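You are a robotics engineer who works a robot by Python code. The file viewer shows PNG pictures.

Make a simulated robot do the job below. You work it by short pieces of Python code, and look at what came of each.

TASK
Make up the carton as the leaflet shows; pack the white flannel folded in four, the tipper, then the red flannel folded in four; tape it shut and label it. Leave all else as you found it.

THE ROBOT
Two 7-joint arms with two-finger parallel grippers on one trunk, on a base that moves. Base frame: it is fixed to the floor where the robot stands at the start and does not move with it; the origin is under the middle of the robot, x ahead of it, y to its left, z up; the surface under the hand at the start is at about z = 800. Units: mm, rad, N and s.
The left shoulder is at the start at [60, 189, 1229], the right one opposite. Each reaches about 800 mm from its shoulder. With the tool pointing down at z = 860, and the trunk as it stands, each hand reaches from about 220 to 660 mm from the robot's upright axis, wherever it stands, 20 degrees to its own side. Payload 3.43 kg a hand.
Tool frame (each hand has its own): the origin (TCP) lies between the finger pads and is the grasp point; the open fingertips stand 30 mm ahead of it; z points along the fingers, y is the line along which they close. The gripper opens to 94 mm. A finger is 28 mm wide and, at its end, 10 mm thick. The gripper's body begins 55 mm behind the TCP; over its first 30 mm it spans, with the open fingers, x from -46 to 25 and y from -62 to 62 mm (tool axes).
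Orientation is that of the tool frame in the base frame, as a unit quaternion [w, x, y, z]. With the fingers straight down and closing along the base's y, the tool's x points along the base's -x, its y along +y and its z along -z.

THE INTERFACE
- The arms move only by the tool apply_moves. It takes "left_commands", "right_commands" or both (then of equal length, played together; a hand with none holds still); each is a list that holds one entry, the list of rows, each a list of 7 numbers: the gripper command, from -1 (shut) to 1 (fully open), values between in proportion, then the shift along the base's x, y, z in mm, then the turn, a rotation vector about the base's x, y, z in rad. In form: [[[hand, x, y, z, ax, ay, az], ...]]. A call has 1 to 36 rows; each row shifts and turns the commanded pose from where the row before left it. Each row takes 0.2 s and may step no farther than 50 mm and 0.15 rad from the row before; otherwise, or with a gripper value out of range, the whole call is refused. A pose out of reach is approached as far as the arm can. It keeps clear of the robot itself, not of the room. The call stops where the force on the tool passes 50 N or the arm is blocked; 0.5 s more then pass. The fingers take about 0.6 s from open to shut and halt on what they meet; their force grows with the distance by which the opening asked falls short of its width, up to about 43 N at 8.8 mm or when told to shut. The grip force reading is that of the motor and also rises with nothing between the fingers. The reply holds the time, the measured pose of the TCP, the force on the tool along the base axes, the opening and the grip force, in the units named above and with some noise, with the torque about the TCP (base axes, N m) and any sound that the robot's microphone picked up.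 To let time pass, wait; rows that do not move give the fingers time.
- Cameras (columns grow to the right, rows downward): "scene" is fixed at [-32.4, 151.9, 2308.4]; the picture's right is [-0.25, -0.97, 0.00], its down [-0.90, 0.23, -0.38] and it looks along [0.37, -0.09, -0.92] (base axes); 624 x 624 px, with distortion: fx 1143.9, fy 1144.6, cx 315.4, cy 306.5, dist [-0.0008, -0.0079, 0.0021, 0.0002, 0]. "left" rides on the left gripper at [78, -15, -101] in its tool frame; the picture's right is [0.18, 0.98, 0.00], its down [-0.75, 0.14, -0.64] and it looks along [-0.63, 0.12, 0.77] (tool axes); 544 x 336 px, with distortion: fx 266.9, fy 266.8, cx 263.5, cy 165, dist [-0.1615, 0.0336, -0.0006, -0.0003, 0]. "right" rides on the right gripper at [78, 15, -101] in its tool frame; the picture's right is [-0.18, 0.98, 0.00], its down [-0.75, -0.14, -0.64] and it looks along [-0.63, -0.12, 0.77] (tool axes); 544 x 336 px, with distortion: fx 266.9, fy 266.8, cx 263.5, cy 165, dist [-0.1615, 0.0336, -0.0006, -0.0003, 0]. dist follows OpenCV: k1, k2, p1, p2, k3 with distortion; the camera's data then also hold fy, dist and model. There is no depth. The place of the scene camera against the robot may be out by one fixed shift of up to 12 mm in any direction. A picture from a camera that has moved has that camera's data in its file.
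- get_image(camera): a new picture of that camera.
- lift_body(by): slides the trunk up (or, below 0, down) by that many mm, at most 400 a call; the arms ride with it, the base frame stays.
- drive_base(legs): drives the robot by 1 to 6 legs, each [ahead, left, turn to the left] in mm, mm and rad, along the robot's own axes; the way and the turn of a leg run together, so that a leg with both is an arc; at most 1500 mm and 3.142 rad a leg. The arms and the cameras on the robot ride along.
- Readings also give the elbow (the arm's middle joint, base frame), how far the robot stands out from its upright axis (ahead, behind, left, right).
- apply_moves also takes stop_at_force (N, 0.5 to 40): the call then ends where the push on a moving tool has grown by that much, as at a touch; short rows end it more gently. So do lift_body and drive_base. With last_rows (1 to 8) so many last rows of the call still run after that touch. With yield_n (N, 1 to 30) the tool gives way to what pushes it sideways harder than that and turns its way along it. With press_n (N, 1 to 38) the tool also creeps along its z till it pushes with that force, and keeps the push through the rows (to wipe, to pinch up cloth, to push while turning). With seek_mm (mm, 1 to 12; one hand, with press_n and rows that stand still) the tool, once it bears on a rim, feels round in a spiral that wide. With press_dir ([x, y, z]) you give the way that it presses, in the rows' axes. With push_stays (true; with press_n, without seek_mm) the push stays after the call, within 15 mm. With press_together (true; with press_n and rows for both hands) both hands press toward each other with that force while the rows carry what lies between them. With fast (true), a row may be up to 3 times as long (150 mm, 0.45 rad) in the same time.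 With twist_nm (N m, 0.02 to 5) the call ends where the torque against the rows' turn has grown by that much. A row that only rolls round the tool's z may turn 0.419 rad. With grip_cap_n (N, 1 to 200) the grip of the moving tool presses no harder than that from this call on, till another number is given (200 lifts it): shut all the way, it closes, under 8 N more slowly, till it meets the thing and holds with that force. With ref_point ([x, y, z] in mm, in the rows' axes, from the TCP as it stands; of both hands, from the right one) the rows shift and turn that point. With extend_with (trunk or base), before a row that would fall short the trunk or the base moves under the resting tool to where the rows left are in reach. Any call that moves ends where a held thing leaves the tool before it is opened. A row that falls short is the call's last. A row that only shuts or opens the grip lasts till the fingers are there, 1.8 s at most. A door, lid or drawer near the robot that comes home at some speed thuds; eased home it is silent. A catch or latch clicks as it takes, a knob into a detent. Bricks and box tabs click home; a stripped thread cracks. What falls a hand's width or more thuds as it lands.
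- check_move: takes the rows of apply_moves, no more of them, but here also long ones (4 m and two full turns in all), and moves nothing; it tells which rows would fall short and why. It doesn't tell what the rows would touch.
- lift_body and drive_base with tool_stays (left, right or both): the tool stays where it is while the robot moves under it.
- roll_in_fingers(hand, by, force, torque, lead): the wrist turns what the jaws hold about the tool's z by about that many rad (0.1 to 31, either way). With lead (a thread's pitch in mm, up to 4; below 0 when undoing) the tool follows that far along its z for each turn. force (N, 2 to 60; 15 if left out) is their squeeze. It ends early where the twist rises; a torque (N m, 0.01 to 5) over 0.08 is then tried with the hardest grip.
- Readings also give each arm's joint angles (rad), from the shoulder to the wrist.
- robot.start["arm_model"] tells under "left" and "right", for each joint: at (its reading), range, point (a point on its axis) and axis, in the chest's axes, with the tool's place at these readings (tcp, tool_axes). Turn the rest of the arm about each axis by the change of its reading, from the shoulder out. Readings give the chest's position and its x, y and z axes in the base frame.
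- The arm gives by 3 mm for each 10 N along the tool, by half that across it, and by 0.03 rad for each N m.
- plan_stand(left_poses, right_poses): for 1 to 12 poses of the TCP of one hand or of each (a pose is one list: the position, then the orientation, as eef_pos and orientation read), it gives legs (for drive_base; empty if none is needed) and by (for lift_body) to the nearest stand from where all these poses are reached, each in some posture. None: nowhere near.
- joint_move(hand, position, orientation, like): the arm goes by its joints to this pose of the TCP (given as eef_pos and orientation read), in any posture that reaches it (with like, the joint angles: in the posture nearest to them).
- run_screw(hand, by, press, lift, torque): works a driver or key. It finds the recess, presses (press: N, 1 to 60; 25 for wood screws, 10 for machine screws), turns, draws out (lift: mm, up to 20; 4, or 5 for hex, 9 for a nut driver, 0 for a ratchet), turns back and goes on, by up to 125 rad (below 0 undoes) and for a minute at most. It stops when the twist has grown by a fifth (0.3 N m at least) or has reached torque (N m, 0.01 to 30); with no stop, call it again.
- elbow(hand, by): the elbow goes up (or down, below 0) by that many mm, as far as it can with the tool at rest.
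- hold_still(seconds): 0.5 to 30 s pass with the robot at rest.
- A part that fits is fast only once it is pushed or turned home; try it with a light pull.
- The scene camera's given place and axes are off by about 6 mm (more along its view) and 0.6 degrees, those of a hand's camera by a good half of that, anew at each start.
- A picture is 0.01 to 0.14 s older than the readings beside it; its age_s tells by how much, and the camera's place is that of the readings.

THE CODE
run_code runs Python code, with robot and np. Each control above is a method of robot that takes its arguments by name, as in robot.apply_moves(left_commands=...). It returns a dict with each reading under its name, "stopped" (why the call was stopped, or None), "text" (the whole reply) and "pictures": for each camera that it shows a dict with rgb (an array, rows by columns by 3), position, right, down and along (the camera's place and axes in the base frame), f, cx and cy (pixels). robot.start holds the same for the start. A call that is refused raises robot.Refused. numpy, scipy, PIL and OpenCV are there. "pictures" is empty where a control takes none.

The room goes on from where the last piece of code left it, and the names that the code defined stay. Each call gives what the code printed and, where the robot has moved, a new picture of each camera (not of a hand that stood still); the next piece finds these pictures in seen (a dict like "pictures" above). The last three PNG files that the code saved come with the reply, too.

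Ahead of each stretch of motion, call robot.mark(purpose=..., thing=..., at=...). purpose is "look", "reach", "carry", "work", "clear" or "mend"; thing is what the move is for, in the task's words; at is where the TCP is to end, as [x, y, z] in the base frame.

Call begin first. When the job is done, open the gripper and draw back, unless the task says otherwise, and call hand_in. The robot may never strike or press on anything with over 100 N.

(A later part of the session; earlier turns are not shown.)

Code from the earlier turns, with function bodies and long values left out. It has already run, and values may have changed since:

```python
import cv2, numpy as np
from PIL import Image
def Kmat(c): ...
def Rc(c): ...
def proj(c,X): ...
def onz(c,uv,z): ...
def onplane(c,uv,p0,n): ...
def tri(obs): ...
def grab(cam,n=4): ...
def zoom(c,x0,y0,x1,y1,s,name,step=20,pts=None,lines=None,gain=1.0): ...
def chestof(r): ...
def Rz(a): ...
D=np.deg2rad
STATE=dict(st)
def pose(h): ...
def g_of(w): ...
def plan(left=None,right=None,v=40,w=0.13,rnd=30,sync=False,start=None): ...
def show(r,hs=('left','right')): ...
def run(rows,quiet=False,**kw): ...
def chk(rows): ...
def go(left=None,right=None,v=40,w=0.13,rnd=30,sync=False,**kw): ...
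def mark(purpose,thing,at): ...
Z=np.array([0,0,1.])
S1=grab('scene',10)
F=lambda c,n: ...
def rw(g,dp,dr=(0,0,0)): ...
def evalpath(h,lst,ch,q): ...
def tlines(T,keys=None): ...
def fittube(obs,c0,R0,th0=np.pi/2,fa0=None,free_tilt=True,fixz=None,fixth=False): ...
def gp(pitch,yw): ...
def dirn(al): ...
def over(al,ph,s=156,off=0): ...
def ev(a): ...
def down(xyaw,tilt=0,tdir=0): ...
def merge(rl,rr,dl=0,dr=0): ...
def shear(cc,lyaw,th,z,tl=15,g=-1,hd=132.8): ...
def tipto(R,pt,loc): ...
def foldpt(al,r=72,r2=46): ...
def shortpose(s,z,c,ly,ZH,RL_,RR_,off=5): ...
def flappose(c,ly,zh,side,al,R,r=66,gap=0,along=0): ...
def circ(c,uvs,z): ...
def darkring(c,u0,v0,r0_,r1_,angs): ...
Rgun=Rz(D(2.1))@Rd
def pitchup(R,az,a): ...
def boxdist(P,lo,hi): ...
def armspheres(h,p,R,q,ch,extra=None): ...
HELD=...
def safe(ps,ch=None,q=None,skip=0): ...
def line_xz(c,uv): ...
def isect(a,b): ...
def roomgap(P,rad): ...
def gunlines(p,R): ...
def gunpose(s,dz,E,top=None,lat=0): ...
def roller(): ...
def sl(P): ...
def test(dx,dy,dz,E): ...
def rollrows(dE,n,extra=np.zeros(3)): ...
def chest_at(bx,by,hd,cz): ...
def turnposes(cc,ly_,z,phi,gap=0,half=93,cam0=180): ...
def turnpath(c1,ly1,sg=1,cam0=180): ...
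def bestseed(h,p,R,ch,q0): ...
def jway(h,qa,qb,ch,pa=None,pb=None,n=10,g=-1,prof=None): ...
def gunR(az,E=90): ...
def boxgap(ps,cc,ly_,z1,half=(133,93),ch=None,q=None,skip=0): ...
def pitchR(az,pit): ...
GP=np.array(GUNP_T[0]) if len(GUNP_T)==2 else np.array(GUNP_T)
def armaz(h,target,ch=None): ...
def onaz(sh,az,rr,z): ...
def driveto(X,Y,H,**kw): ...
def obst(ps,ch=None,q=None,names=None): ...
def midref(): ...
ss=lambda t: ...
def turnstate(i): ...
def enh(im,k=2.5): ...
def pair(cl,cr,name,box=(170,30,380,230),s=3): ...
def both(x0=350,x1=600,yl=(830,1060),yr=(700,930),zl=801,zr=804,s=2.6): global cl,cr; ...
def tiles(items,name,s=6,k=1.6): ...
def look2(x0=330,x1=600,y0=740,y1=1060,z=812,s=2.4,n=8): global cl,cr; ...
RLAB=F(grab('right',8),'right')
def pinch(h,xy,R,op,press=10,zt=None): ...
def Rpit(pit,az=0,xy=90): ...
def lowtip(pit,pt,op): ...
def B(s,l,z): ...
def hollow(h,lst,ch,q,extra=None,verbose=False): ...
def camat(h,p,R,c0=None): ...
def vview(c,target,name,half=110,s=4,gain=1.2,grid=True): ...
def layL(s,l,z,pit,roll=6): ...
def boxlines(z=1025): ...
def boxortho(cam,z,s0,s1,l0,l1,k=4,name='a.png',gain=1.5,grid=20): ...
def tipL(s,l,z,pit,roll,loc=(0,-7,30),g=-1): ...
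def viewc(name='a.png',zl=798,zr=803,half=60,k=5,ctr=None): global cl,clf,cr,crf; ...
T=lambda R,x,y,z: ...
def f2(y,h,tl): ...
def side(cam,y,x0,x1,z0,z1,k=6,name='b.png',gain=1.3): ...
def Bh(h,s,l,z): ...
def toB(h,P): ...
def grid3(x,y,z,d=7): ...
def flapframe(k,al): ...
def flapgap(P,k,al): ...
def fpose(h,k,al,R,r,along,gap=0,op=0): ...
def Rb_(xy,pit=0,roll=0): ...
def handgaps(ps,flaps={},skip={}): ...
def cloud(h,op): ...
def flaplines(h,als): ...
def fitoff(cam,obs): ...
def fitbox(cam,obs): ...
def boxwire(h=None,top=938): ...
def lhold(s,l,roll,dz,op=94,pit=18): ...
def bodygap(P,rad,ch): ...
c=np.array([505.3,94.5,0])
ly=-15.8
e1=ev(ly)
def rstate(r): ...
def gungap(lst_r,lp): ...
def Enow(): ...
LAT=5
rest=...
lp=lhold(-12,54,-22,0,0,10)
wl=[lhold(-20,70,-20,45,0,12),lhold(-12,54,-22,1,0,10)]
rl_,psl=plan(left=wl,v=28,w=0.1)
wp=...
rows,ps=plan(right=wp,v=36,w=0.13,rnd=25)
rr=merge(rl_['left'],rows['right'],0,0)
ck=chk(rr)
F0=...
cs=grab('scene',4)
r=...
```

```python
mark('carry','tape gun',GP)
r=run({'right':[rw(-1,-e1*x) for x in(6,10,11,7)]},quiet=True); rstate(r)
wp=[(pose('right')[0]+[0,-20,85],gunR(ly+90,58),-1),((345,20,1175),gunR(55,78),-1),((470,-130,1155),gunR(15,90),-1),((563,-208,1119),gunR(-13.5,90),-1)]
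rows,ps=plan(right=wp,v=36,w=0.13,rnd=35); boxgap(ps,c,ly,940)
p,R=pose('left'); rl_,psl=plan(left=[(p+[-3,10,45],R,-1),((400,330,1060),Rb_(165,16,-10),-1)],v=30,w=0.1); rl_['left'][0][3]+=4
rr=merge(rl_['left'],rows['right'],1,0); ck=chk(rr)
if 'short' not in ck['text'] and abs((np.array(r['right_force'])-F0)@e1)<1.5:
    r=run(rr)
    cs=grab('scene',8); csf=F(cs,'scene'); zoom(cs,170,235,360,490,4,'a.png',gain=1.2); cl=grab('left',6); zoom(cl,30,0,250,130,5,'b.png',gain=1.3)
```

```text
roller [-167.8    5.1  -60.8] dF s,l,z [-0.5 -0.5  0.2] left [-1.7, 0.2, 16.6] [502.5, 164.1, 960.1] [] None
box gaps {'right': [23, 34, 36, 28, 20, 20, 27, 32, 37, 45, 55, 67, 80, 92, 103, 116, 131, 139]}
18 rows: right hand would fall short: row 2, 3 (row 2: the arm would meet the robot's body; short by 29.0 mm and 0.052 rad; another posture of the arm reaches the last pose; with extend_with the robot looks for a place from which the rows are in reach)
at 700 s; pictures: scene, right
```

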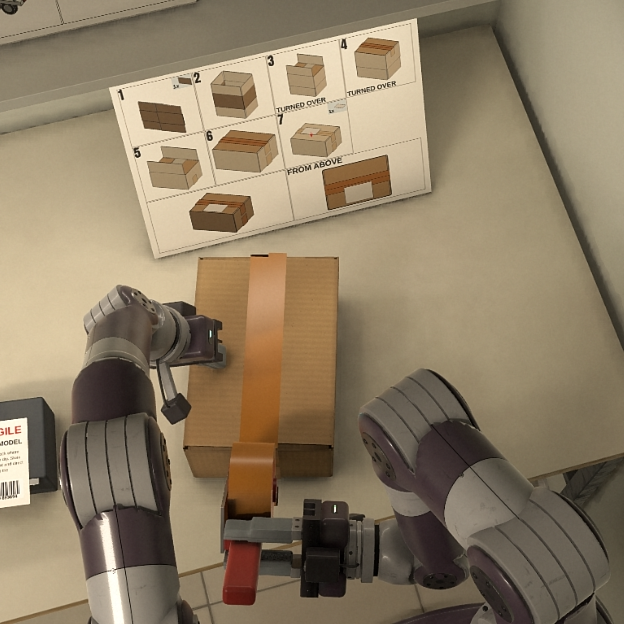

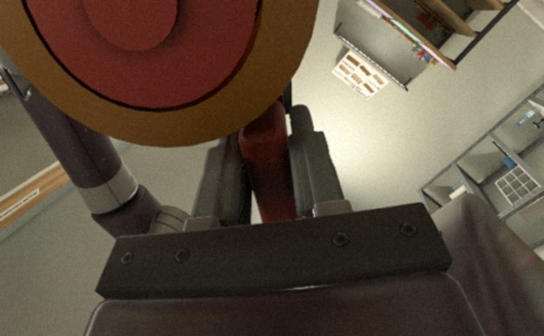

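```python
wp=[(gunpose(-170,22,64,lat=-8)[0],gunR(ly+90,64),-1),((350,20,1175),gunR(55,80),-1),((470,-130,1155),gunR(15,90),-1),((563,-208,1119),gunR(-13.5,90),-1)]
rows,ps=plan(right=wp,v=36,w=0.13,rnd=30); boxgap(ps,c,ly,940)
rr=merge(rl_['left'],rows['right'],1,0); ck=chk(rr)
if 'short' not in ck['text']:
    r=run(rr)
    cs=grab('scene',8); csf=F(cs,'scene'); zoom(cs,170,235,360,490,4,'a.png',gain=1.2); cl=grab('left',6); zoom(cl,30,0,250,130,5,'b.png',gain=1.3)
```

```text
box gaps {'right': [18, 21, 22, 24, 21, 22, 28, 32, 35, 42, 53, 66, 79, 92, 103, 117, 131, 139]}
18 rows: every row is in reach
t=704.9 stopped: None
  left [ 399.9  329.4 1056.1] z [ 0.22 -0.23 -0.95] F [0.9, 0.6, -0.1] T [-0.09, 0.11, -0.04] open 0.0 33.6 q [0.04, 0.59, -0.06, 1.99, 0.59, 0.53, -1.26]
  right [ 563.1 -207.  1118.8] z [ 0.97 -0.23 -0.  ] F [-0.1, -0.1, -2.3] T [0.14, 0.25, 0.0] open 26.2 42.8 q [0.45, 0.44, 0.7, 1.81, -0.01, -1.38, -0.0]
  > left joints allow a turn about the tool's z of: [1.745, -4.189]
  > right joints allow a turn about the tool's z of: [2.967, -2.967]
  > stops so far: 1
at 705 s; pictures: scene, right, left, a.png, b.png
```

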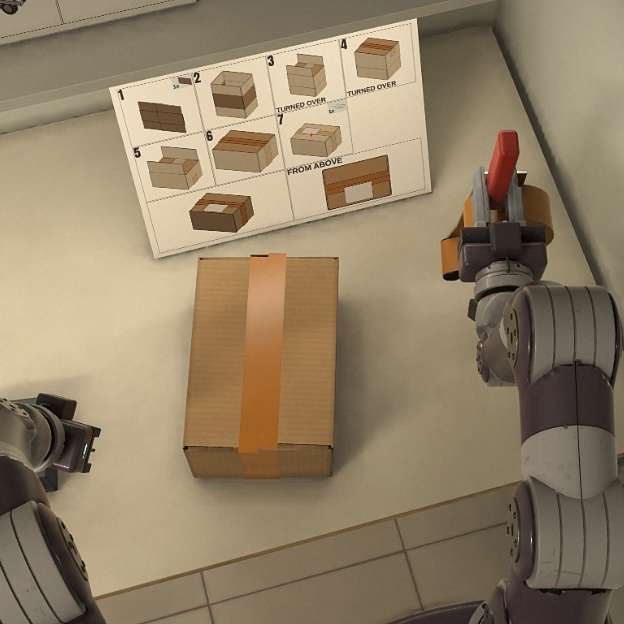

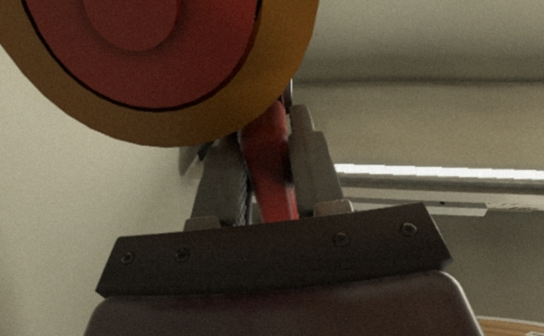

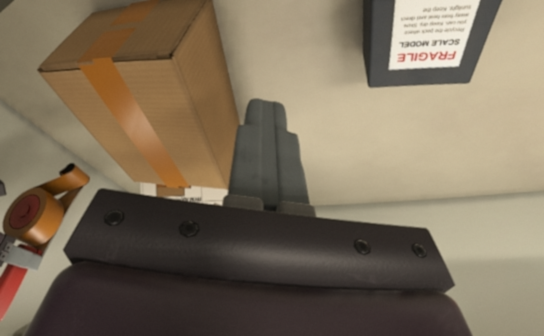

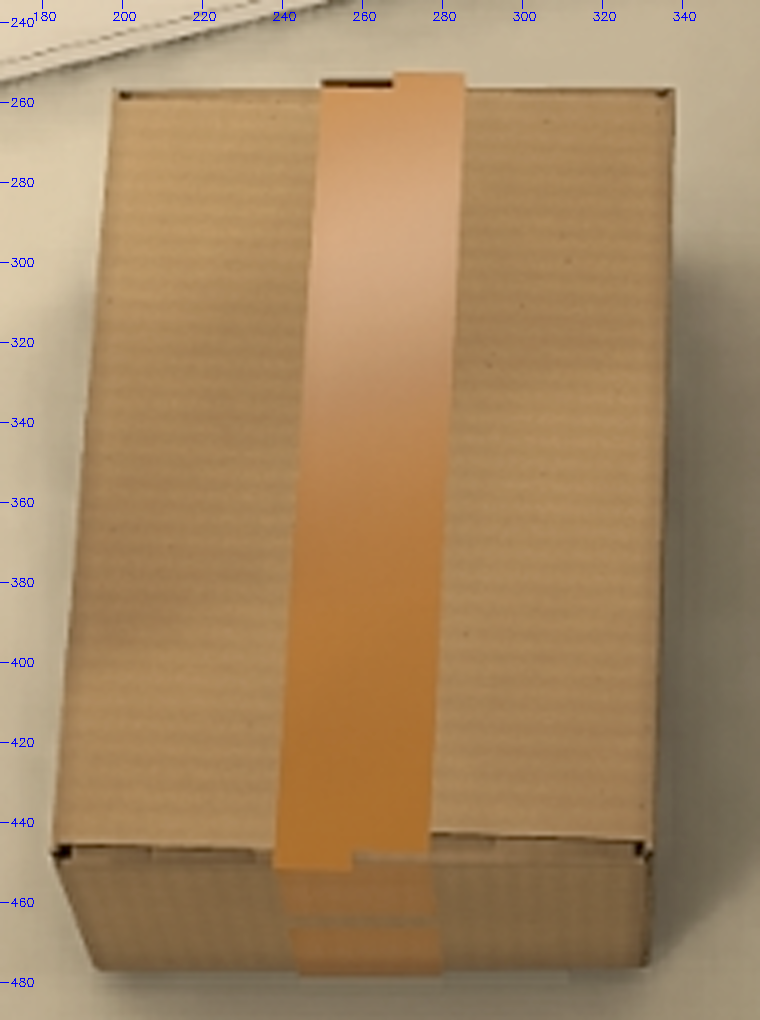

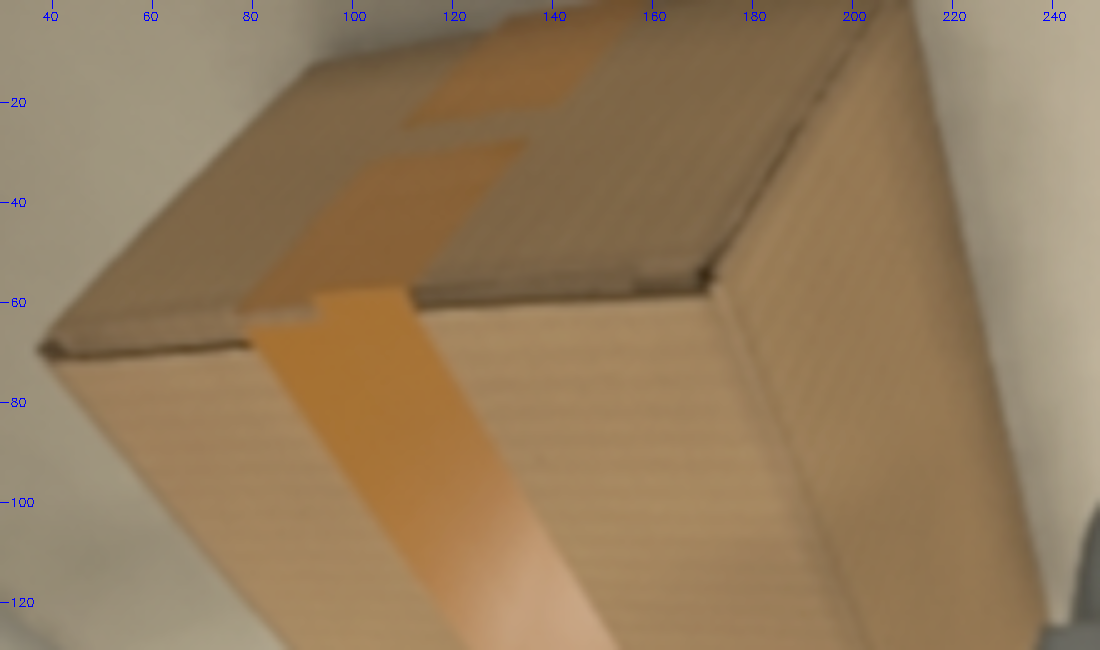

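```python
mark('carry','tape gun',GP)
r=driveto(0,42,10)
az,sh=armaz('right',GP); r0=np.linalg.norm(GP[:2]-sh[:2]); print(az,r0)
GP2=np.array([602,-274.8,839.1])
wp=[(onaz(sh,az,r0-8,1075),pitchR(az,62),-1),(onaz(sh,az,r0+5,1000),pitchR(az,33),-1),(onaz(sh,az,r0+2,950),pitchR(az,12),-1),(GP2+[0,0,40],Rgun,-1),(GP2+[0,0,9],Rgun,-1)]
rows,ps=plan(right=wp,v=30,w=0.12,rnd=15); safe(ps); ck=chk(rows)
if 'short' not in ck['text']:
    r=run(rows); r=run({'right':[rw(-1,[0,0,-1.5])]*8},stop_at_force=5)
```

```text
base [0.6, 44.7, 0.171] chest [4.6, 39.9, 1200.2]
-15.388166454882478 524.9693192881109
gaps {('right', 'wall'): (54, 15), ('right', 'table'): (8, 16), ('right', 'back'): (34, 16), ('right', 'shelf'): (56, 1)}
17 rows: every row is in reach
t=710.4 stopped: None
  right [ 601.4 -273.9  848.2] z [ 0.01  0.   -1.  ] F [0.2, 0.0, -4.1] T [0.12, -0.27, 0.02] open 26.2 43.0 q [0.45, 1.32, 0.07, 1.02, 0.01, 0.72, -0.31]
  > right joints allow a turn about the tool's z of: [3.316, -2.618]
  > stops so far: 1
t=712.8 stopped: stopped in row 8 (right hand): the force on the tool changed by as much as was asked; the commanded pose now lies on the row's line, as far along as the tool got
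  right [ 602.5 -273.9  839.3] z [-0. -0. -1.] F [0.2, 0.3, -1.9] T [0.06, -0.29, 0.02] open 26.2 43.0 q [0.45, 1.37, 0.06, 0.97, -0.0, 0.74, -0.3]
  > right joints allow a turn about the tool's z of: [3.316, -2.618]
  > stops so far: 1
  > stopped in row 8 (right hand): the force on the tool changed by as much as was asked; the commanded pose now lies on the row's line, as far along as the tool got
at 713 s; pictures: scene, right, left
```

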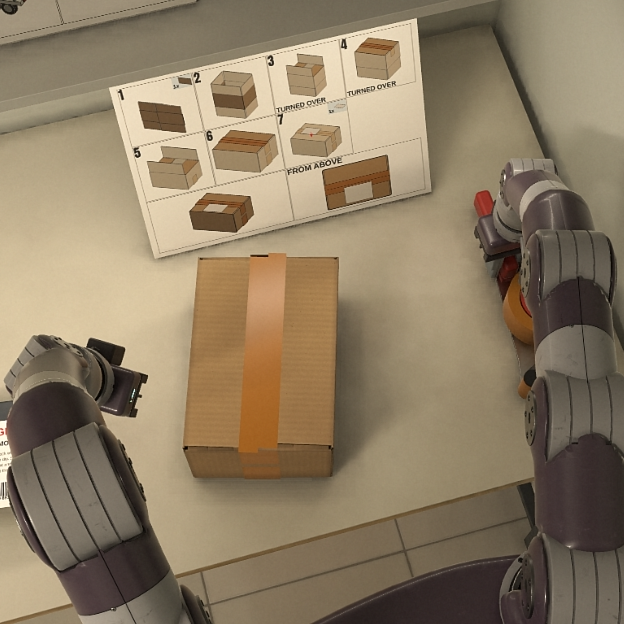

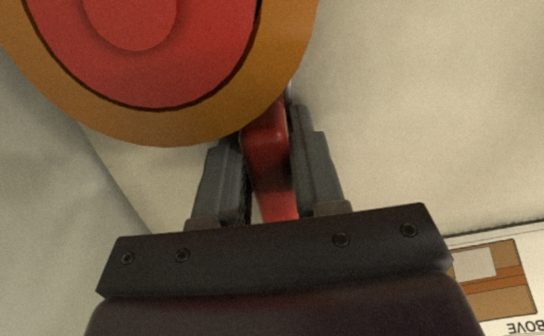

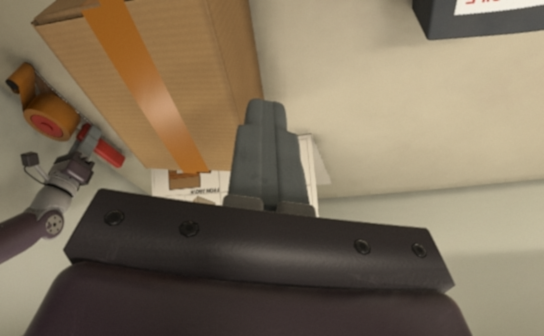

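```python
HELD['right']=None; g=g_of(52)
mark('clear','tape gun',(645,-150,985))
r=run({'right':[rw(g,[0,0,0])]*2},quiet=True); p,R=pose('right')
rows,ps=plan(right=[(p+[0,0,62],R,g),((648,-150,985),down(-92,9,10),g)],v=34,w=0.145,rnd=20); safe(ps); ck=chk(rows)
cam=camat('right',*ps['right'][-1][:2],c0=seen['right']); print(((cam['position']-c)@Rz(D(ly))).round(0),proj(cam,[B(130,0,935),B(130,0,870),B(130,80,900)]).round(0))
if 'short' not in ck['text']:
    r=run(rows); cr=grab('right',6); Image.fromarray(cr['rgb']).resize((1088,672),Image.BICUBIC).save('a.png')
```

```text
gaps {('right', 'wall'): (75, 0), ('right', 'table'): (24, 0), ('right', 'back'): (112, 7), ('right', 'shelf'): (31, 12)}
13 rows: every row is in reach
[ 194. -282. 1081.] [[324. 263.]
 [324. 217.]
 [312. 266.]]
t=716.6 stopped: None
  right [ 648.  -149.8  986. ] z [ 0.15  0.04 -0.99] F [0.1, -0.5, 0.0] T [0.06, 0.02, 0.02] open 52.2 0.1 q [0.22, 0.99, 0.08, 1.18, 0.06, 0.73, -1.62]
  > right joints allow a turn about the tool's z of: [4.538, -1.396]
  > stops so far: 1
at 717 s; pictures: scene, right, a.png
```

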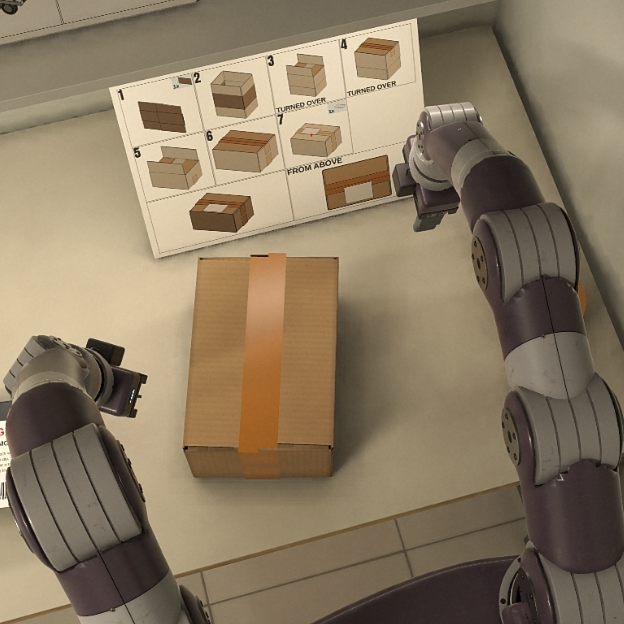

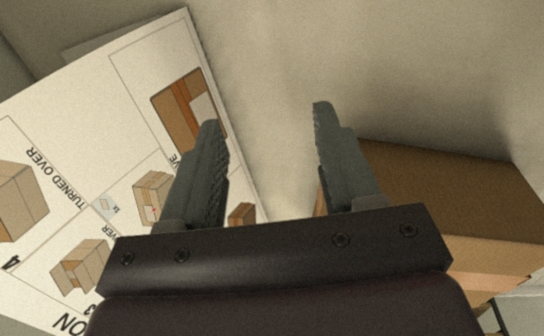

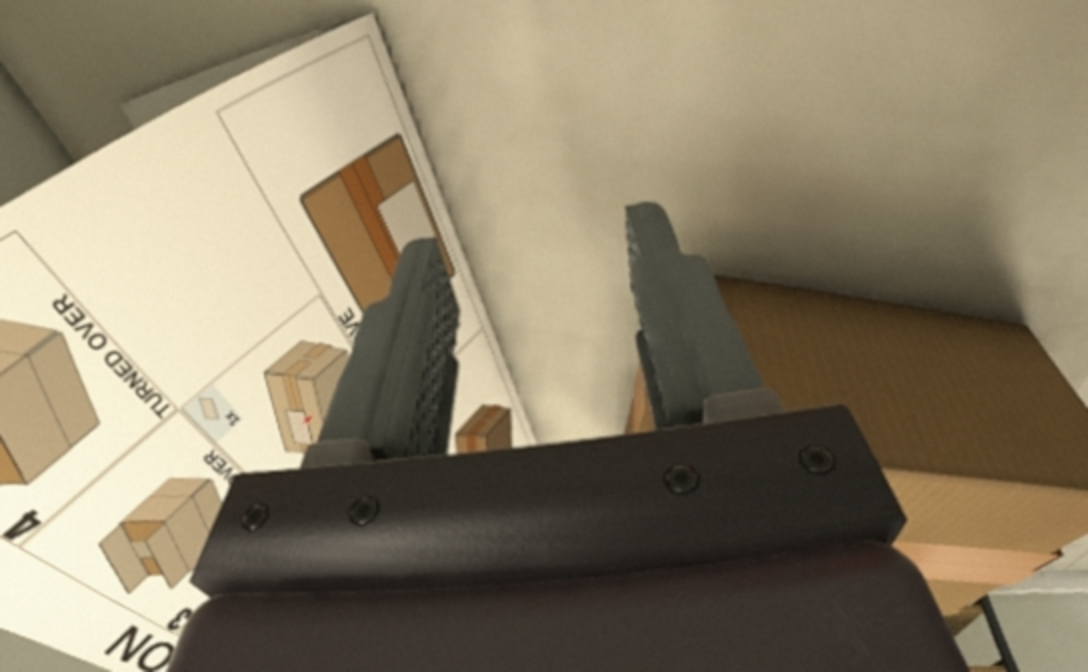

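```python
Rv=down(-92,25,72); pv=np.array([655,-105,975.])
cam=camat('right',pv,Rv,c0=cr); print(((cam['position']-c)@Rz(D(ly))).round(0),proj(cam,[B(130,0,935),B(130,0,870),B(130,24,900),B(130,0,805)]).round(0))
mark('look','tape',pv)
rows,ps=plan(right=[(pv,Rv,-1)],v=30,w=0.13); safe(ps)
for x in rows['right']:
    if (x[0]+1)*47<13: x[0]=-1
ck=chk(rows)
if 'short' not in ck['text']:
    r=run(rows); cr=grab('right',8); crf=F(cr,'right'); zoom(cr,280,60,420,210,6,'a.png',gain=1.3)
```

```text
[ 201. -266. 1034.] [[322. 190.]
 [319. 138.]
 [315. 169.]
 [316.  95.]]
gaps {('right', 'back'): (107, 3), ('right', 'shelf'): (31, 0)}
4 rows: every row is in reach
t=718.4 stopped: None
  right [ 654.  -105.6  974.2] z [ 0.13  0.4  -0.91] F [-0.2, 0.3, 0.1] T [-0.01, -0.01, -0.02] open 0.0 31.6 q [0.28, 1.09, 0.08, 1.08, 0.56, 0.87, -2.0]
  > right joints allow a turn about the tool's z of: [4.887, -1.047]
  > stops so far: 1
at 718 s; pictures: scene, right, a.png
```

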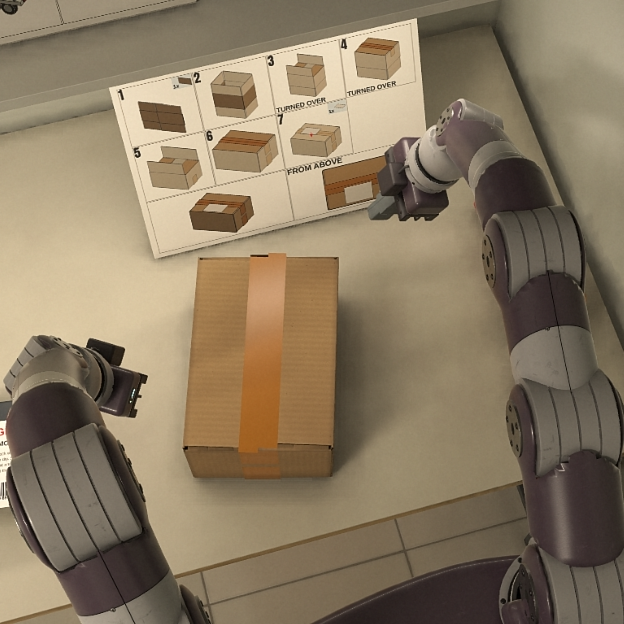

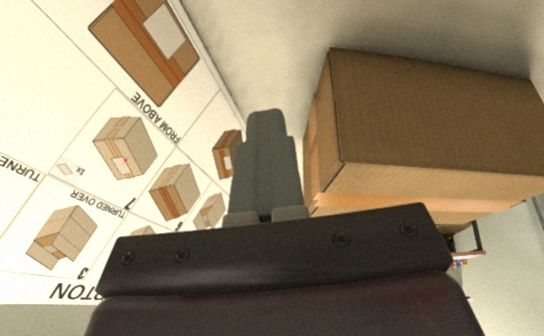

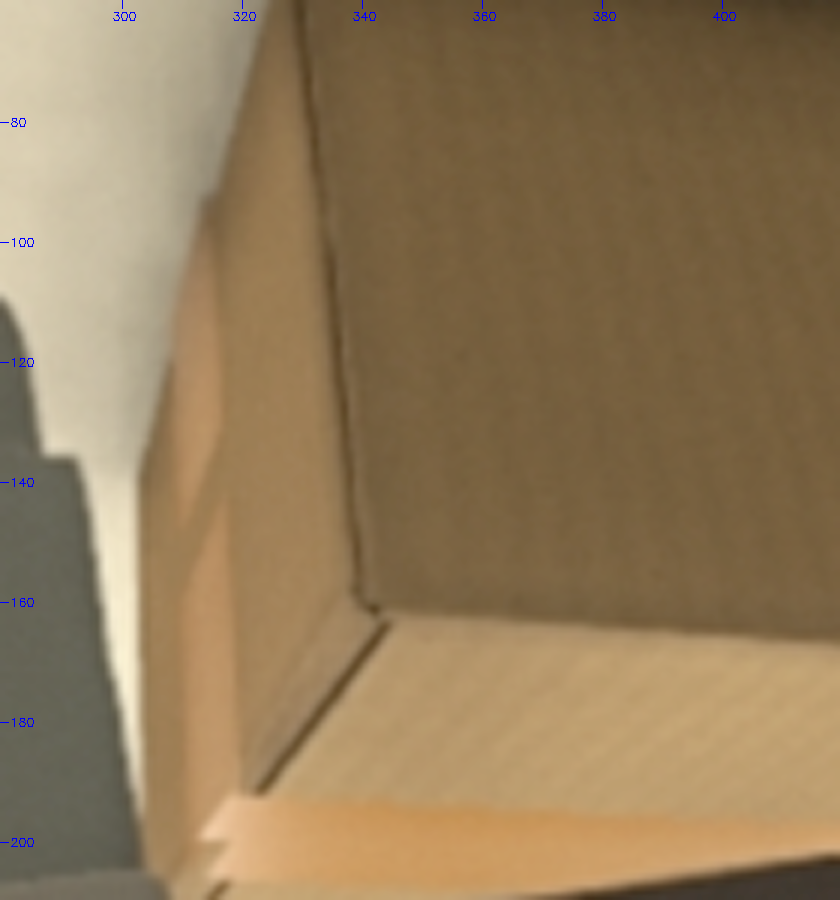

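```python
def warp4(c_,quad,W,H,name,m=30):
    und=lambda P:cv2.undistortPoints(np.array(P,float)[:,None],Kmat(c_),np.array(c_['dist']))[:,0]
    Hm=cv2.getPerspectiveTransform(np.float32([[m,m],[m+W,m],[m+W,m+H],[m,m+H]]),np.float32(und(quad)))
    U,V=np.meshgrid(np.arange(W+2*m),np.arange(H+2*m)); q=np.stack([U.ravel(),V.ravel(),np.ones(U.size)],1)@Hm.T; q/=q[:,2:]
    uv=proj(c_,c_['position']+100*q@Rc(c_)).astype(np.float32)
    Image.fromarray(cv2.remap(c_['rgb'],uv[:,0].reshape(U.shape),uv[:,1].reshape(U.shape),cv2.INTER_CUBIC)).save(name)
cs=grab('scene',4)
zoom(cr,50,0,260,240,4,'a.png',step=20)
print(type(RLAB),RLAB.keys() if isinstance(RLAB,dict) else '')
Image.fromarray(RLAB['rgb']).resize((1088,672),Image.BICUBIC).save('b.png')
zoom(S1,280,110,410,240,7,'c.png',step=20) if isinstance(S1,dict) else None
```

```text
<class 'dict'> dict_keys(['position', 'right', 'down', 'along', 'f', 'cx', 'cy', 'fy', 'dist', 'model', 'age_s', 'rgb'])
at 718 s; pictures: a.png, b.png, c.png
```

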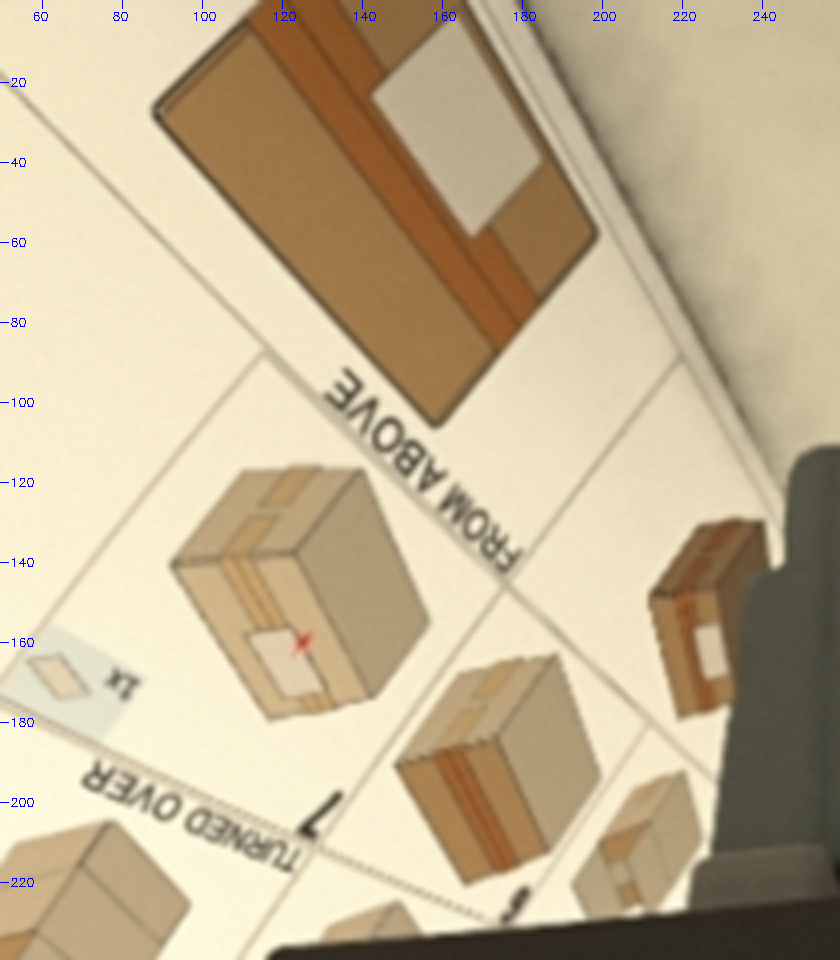

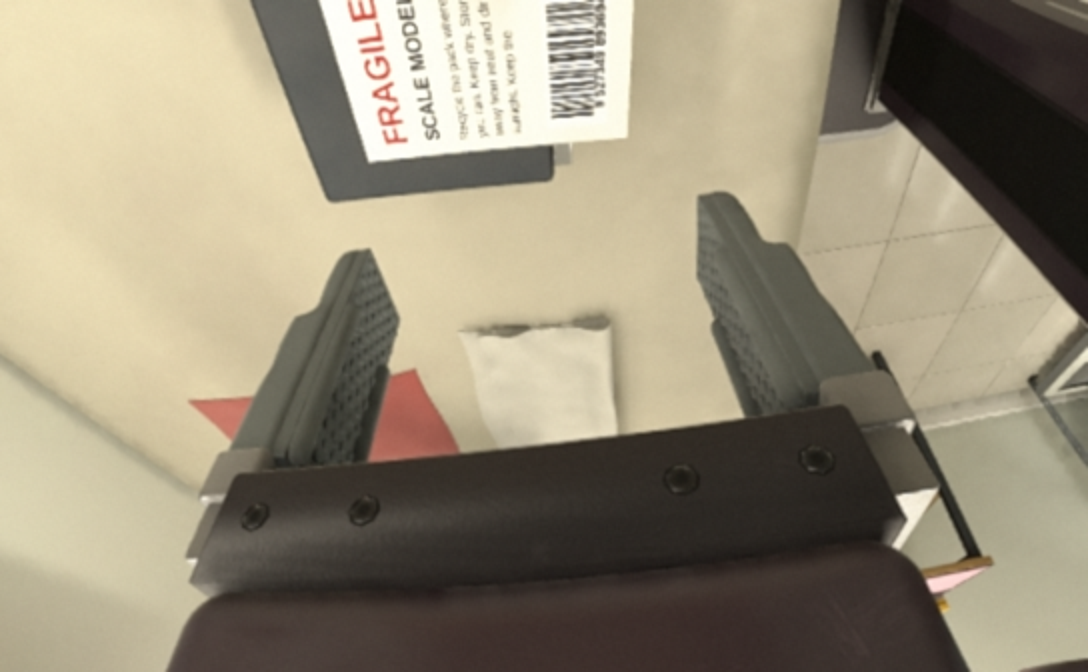

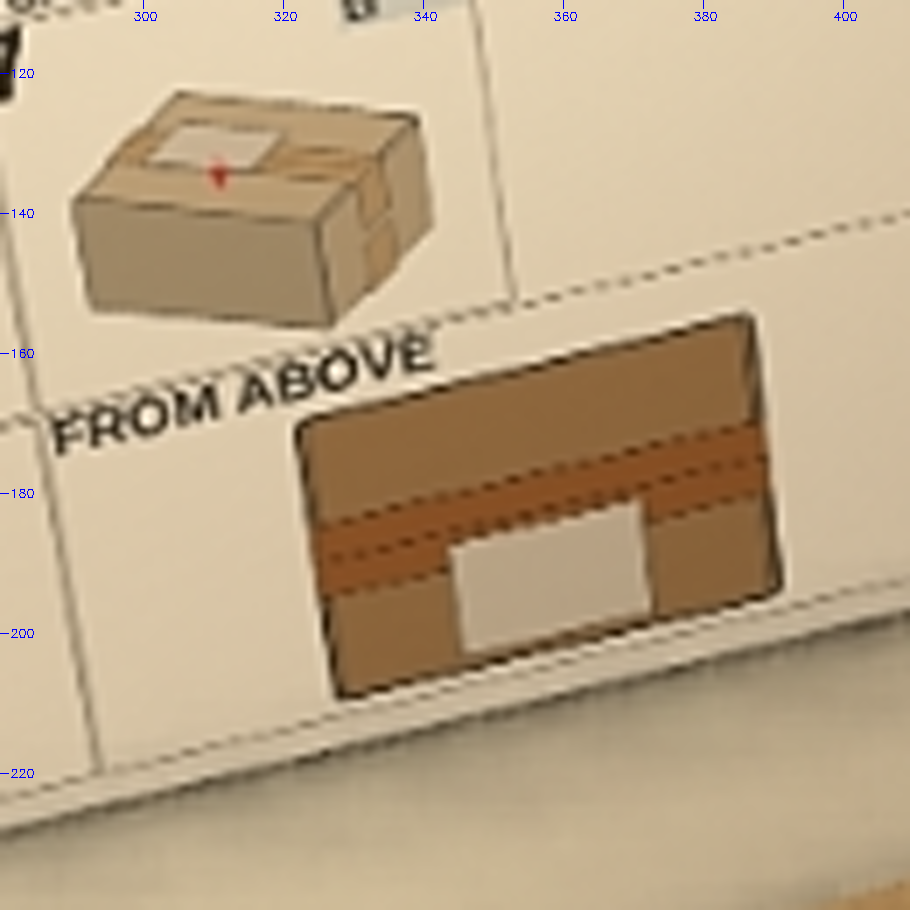

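```python
bx,by,hd=STATE['robot x, y, heading']; A=Rz(hd); W=lambda x,y,z:A@np.array([x,y,z])+[bx,by,0]
mark('reach','label',(385,463,867))
rows,ps=plan(left=[(W(410,189,1040),A@Rpit(24),g_of(30))],right=[(W(430,-200,1070),A@down(-110,12,10),-1)],v=36,w=0.14)
for x in rows['left']:
    if (x[0]+1)*47<13: x[0]=-1
safe(ps); boxgap(ps,c,ly,940); ck=chk(rows)
if 'short' not in ck['text']:
    r=run(rows); r=driveto(-175,274,0); show(r)
    cl=grab('left',4); clf=F(cl,'left'); cs=grab('scene',4); csf=F(cs,'scene'); zoom(cl,300,0,544,200,4,'a.png'); zoom(cs,0,390,80,520,8,'b.png',step=10)
```

```text
gaps {('right', 'shelf'): (47, 0)}
box gaps {'left': [93, 93, 92, 90, 89, 90, 94, 96], 'right': [53, 51, 62, 74, 87, 100, 113, 119]}
8 rows: every row is in reach
t=721.6 stopped: None
  left [ 372.6  300.5 1040.6] z [ 0.4   0.07 -0.91] F [1.4, -0.3, 0.0] T [0.02, 0.18, 0.05] open 30.8 0.1 q [0.01, -0.04, 0.74, 2.01, 0.65, 0.01, -2.23]
  right [ 458.4  -79.2 1070.4] z [ 0.19  0.08 -0.98] F [0.2, -0.3, 0.0] T [0.06, 0.03, 0.01] open 0.0 32.2 q [0.06, 0.25, 0.26, 2.04, 0.14, 0.4, -1.4]
  > left joints allow a turn about the tool's z of: [4.189, -6.283]
  > right joints allow a turn about the tool's z of: [4.363, -1.571]
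  > stops so far: 1
base [-175.0, 273.0, -0.0] chest [-174.3, 272.9, 1201.1]
t=724.1 stopped: None
  left [ 235.4  461.9 1040.8] z [ 0.41 -0.01 -0.91] F [1.1, -0.5, 0.2] T [0.04, 0.15, 0.05] open 30.8 0.0 q [0.01, -0.05, 0.74, 2.01, 0.65, 0.01, -2.23]
  right [ 253.2   73.3 1071.3] z [ 0.2   0.04 -0.98] F [0.1, -0.2, 0.0] T [0.05, 0.03, 0.02] open 0.0 31.7 q [0.06, 0.25, 0.26, 2.04, 0.13, 0.39, -1.39]
  > stops so far: 1
at 724 s; pictures: scene, right, left, a.png, b.png
```

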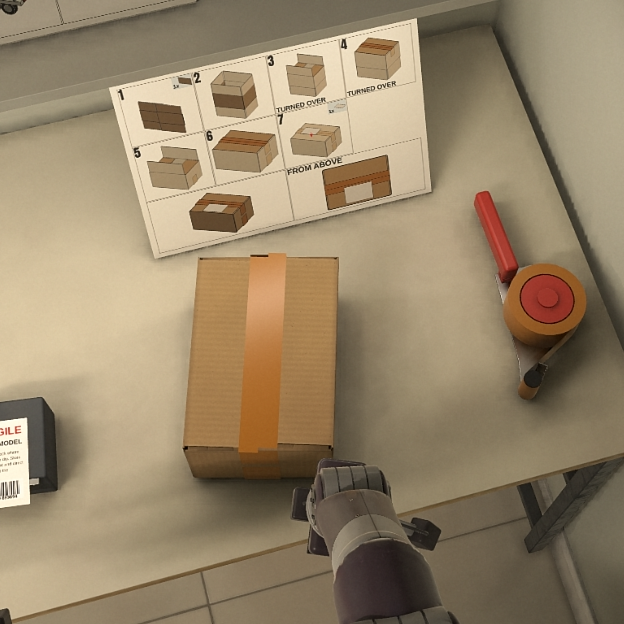

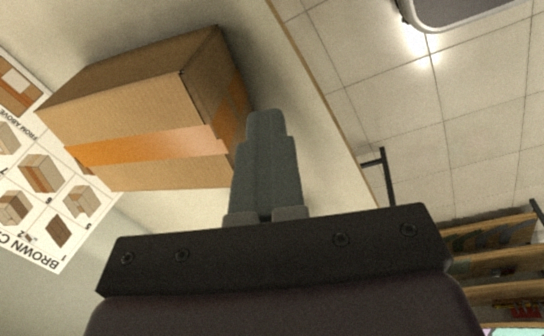

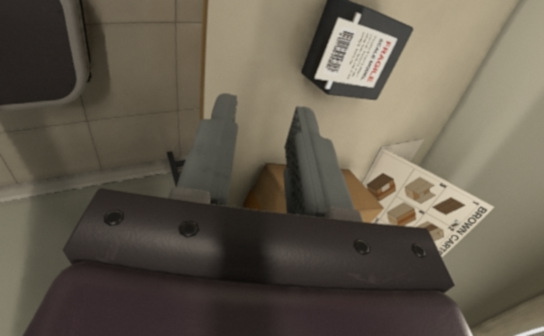

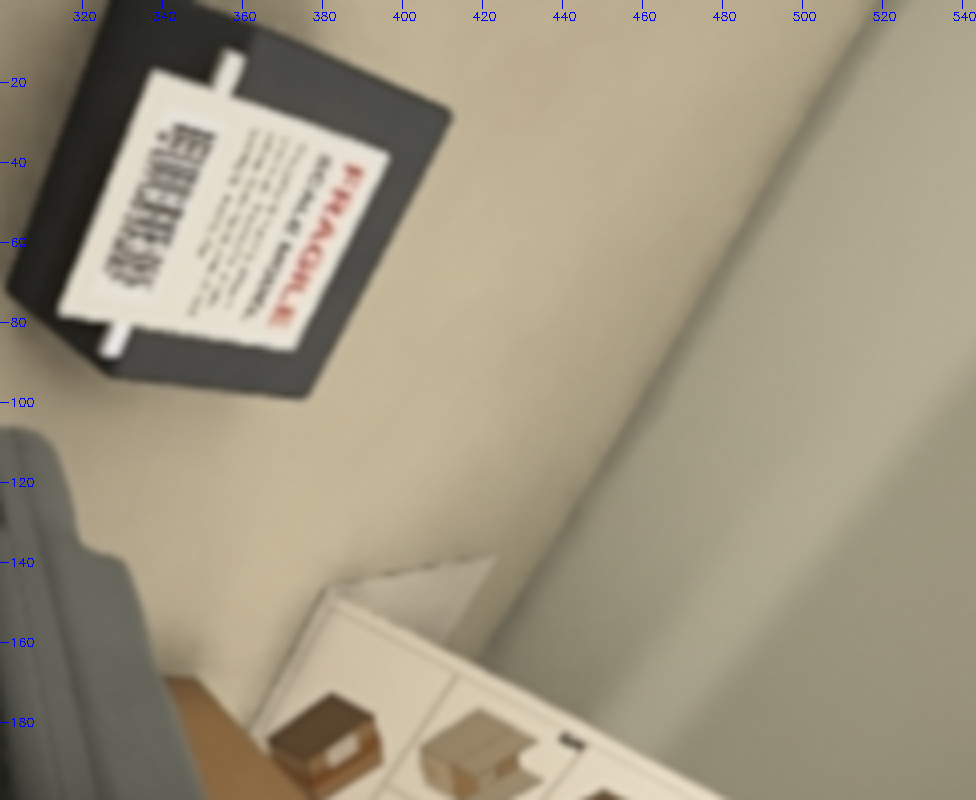

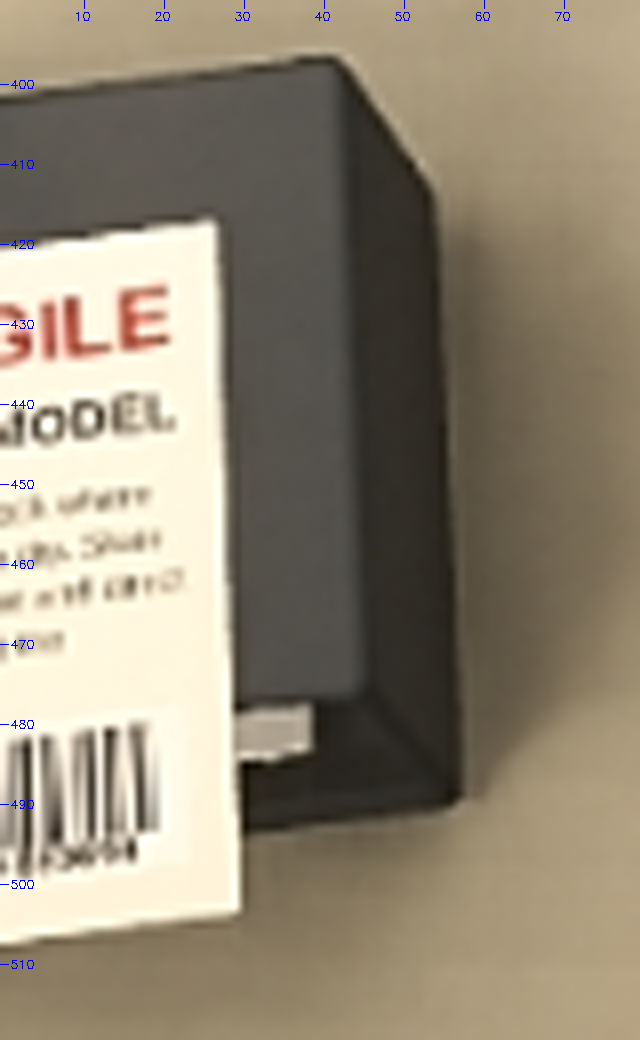

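```python
RL_f=F(RLAB,'right')
Lc={'nl':(337.5,16.5),'fl':(397,38),'fr':(373.5,87),'nr':(313.5,78)}
nr,e_=tri([(csf,(29.8,503.7)),(clf,Lc['nr'])]); print('nr',nr.round(1),np.round(e_,1))
fr_,e_=tri([(csf,(26.7,417)),(clf,Lc['fr'])]); print('fr',fr_.round(1),np.round(e_,1))
nl,e_=tri([(RL_f,(313,68.5)),(clf,Lc['nl'])]); print('nl',nl.round(1),np.round(e_,1))
fl_,e_=tri([(RL_f,(184,81)),(clf,Lc['fl'])]); print('fl',fl_.round(1),np.round(e_,1))
lip,e_=tri([(csf,(38.5,483.5)),(clf,(324,88))]); print('lip',lip.round(1),np.round(e_,1))
for z in(862,868,874): P={k:onz(clf,v,z) for k,v in Lc.items()}; print(z,{k:v[:2].round(1).tolist() for k,v in P.items()},np.linalg.norm(P['nl']-P['fl']).round(1),np.linalg.norm(P['nl']-P['nr']).round(1),np.degrees(np.arctan2(*(P['fl']+P['fr']-P['nl']-P['nr'])[1::-1])).round(1))
print([onz(clf,u,866).round(1).tolist() for u in[(324,88),(355.5,11.5)]])
```

```text
nr [395.1 424.9 867.8] [3.4 3.4]
fr [512.3 412.8 866.1] [2.7 2.7]
nl [406.1 501.7 864.4] [3.9 3.9]
fl [524.9 489.3 863.7] [5. 5.]
lip [418.8 410.4 866.2] [3.7 3.7]
862 {'nl': [404.7, 498.8], 'fl': [520.7, 486.4], 'fr': [514.7, 409.3], 'nr': [396.4, 420.8]} 116.7 78.4 -5.8
868 {'nl': [399.7, 499.6], 'fl': [513.0, 487.5], 'fr': [507.2, 412.2], 'nr': [391.6, 423.5]} 114.0 76.6 -5.8
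874 {'nl': [394.6, 500.5], 'fl': [505.3, 488.7], 'fr': [499.6, 415.1], 'nr': [386.7, 426.1]} 111.3 74.8 -5.8
[[415.3, 408.7, 866.0], [425.4, 508.6, 866.0]]
at 724 s; pictures: none, as the robot has not moved
```

```python
AZ=-5.8; RLB=Rpit(90,AZ); dL=ev(AZ); EM=np.array([396,461.5,868.]); g=g_of(30)
p,R=pose('left')
wp=[(p+[8,0,-14],Rpit(33),g),((290,465,930),Rpit(65,-3),g),(tipto(RLB,EM-dL*32,[0,0,30]),RLB,g)]
rows,ps=plan(left=wp,v=30,w=0.12,rnd=20); safe(ps); ck=chk(rows)
w,Q,_=evalpath('left',[q_[:2] for q_ in ps['left']],chestof(STATE),STATE['left_joint angles']); print(round(w,1),Q[:,4].round(1),Q[:,5].round(2))
if 'short' not in ck['text']:
    r=run(rows); cl2=grab('left',5); cl2f=F(cl2,'left'); zoom(cl2,180,0,380,200,5,'a.png',gain=1.2)
```

```text
gaps {('left', 'table'): (3, 10), ('left', 'disp'): (26, 10)}
11 rows: every row is in reach
0.1 [ 0.7 -0.  -0.1 -0.1 -0.1 -0.1 -0.1 -0.2 -0.2 -0.2 -0.2] [ 0.01 -0.19 -0.4  -0.62 -0.81 -0.99 -1.16 -1.3  -1.41 -1.5  -1.53]
t=727.3 stopped: None
  left [334.  467.  867.8] z [ 1.  -0.1  0. ] F [4.2, -1.5, -1.8] T [-0.07, -0.22, 0.16] open 30.8 0.0 q [0.11, 1.05, 1.35, 0.78, -0.2, -1.61, -1.58]
  > left joints allow a turn about the tool's z of: [1.396, -4.538]
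  > stops so far: 1
at 727 s; pictures: scene, left, a.png
```

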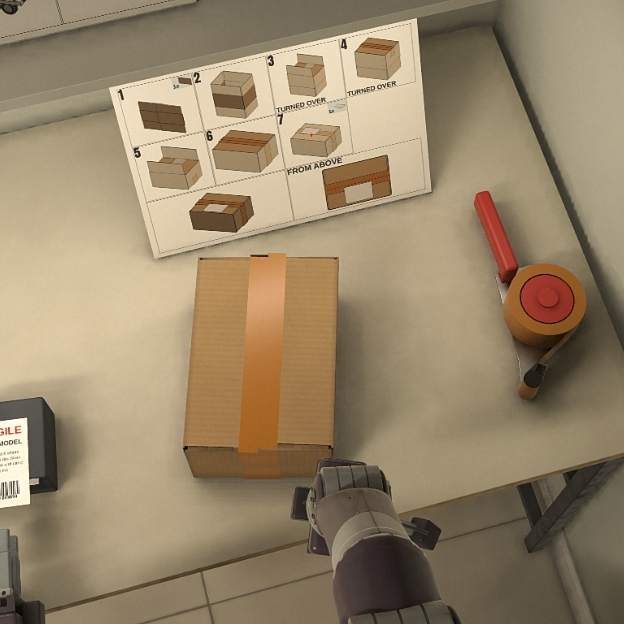

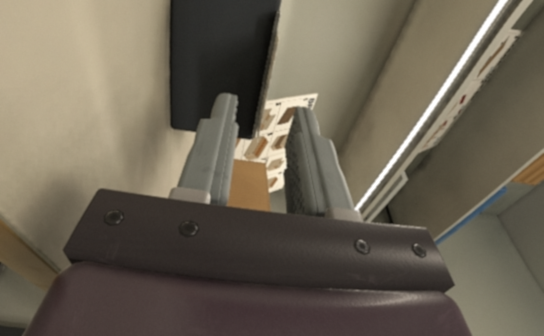

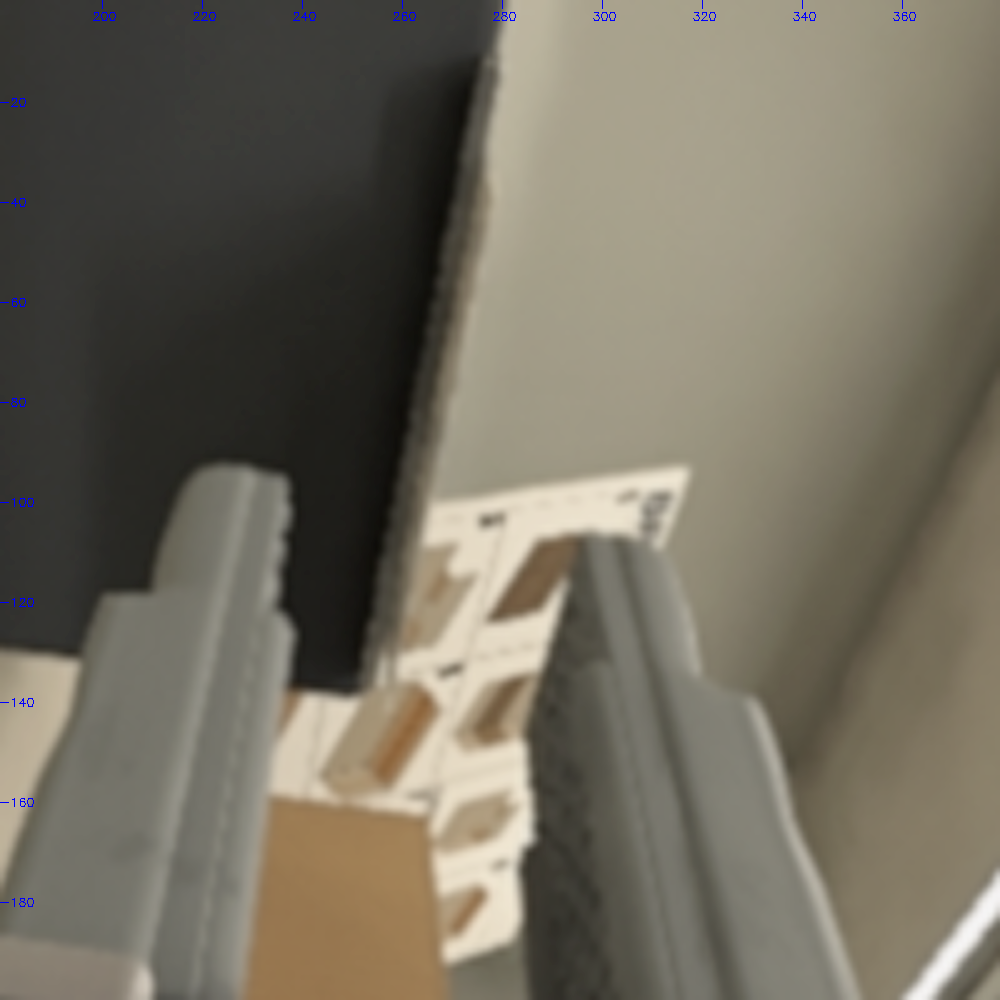

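```python
for uv,k in(((277.5,36),'nl'),((259,136),'nr')):
    X,e_=tri([(cl2f,uv),(clf,Lc[k])]); X2=onplane(cl2f,uv,EM,dL); p,R=pose('left'); print(k,X.round(1),np.round(e_,1),X2.round(1),((X-p)@R).round(1),((X2-p)@R).round(1))
X,e_=tri([(cl2f,(259,136)),(csf,(29.8,503.7))]); print(X.round(1),e_)
cs=grab('scene',4); csf2=F(cs,'scene'); p,R=pose('left'); zoom(csf2,0,460,80,624,6,'b.png',step=10,pts=[p+R@np.array([-14,25,30]),p+R@np.array([-14,15,30])])
print(((clf['position']-np.array([235.4,461.9,1040.8]))).round(1))
```

```text
nl [398.7 500.  869.3] [0.2 0.2] [399.9 499.9 869.4] [39.2  1.5 61.1] [39.2  1.6 62.4]
nr [391.8 427.  870.6] [3.3 3.3] [392.8 430.3 871. ] [-34.2   2.8  61.5] [-30.8   3.2  62.1]
[397.1 426.6 871.4] [0.20568114058960618, 0.20568114058964931]
[-51.6  75.2  84.5]
at 727 s; pictures: b.png
```

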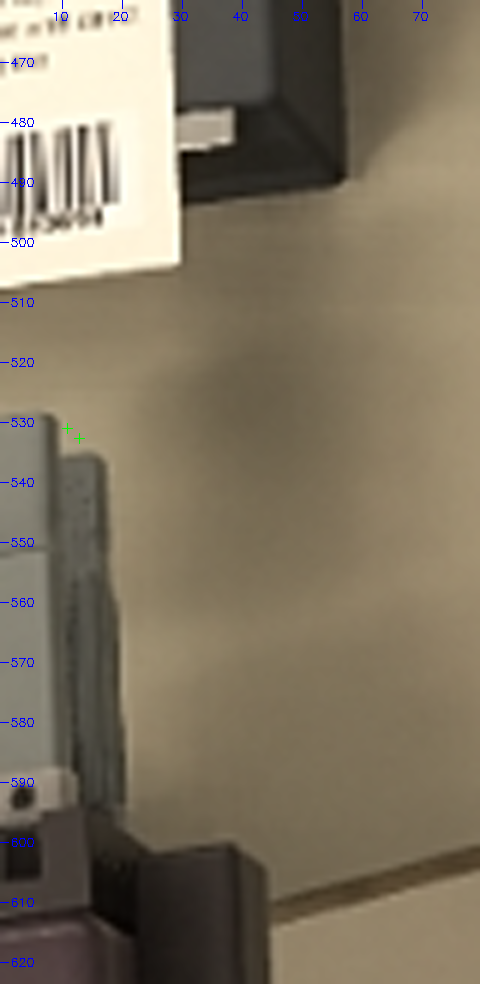

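```python
p,R=pose('left'); PL=p+dL*51.5+R[:,0]*2.5+[0,0,2.2]
r=go(left=[(PL,RLB,g_of(18))],v=16); F1=np.array(r['left_force'])
cl3=grab('left',3); zoom(cl3,200,30,340,200,5,'a.png',gain=1.2)
r=run({'left':[rw(-1,[0,0,0])]*2},grip_cap_n=20)
cl4=grab('left',3); zoom(cl4,200,0,340,200,5,'b.png',gain=1.2)
```

```text
t=729.1 stopped: None
  left [386.  464.1 869.2] z [ 1.  -0.1  0. ] F [4.1, -1.7, -2.3] T [-0.07, -0.29, 0.21] open 16.8 0.0 q [0.08, 1.12, 1.22, 0.7, -0.18, -1.47, -1.55]
  > left joints allow a turn about the tool's z of: [1.396, -4.538]
  > stops so far: 1
t=730.1 stopped: None
  left [386.1 464.4 870.3] z [ 1.  -0.1  0. ] F [4.0, -0.5, 0.9] T [-0.1, -0.32, 0.18] open 0.0 42.7 q [0.08, 1.12, 1.22, 0.7, -0.18, -1.47, -1.55]
  > left joints allow a turn about the tool's z of: [1.396, -4.538]
  > stops so far: 1
at 730 s; pictures: scene, left, a.png, b.png
```

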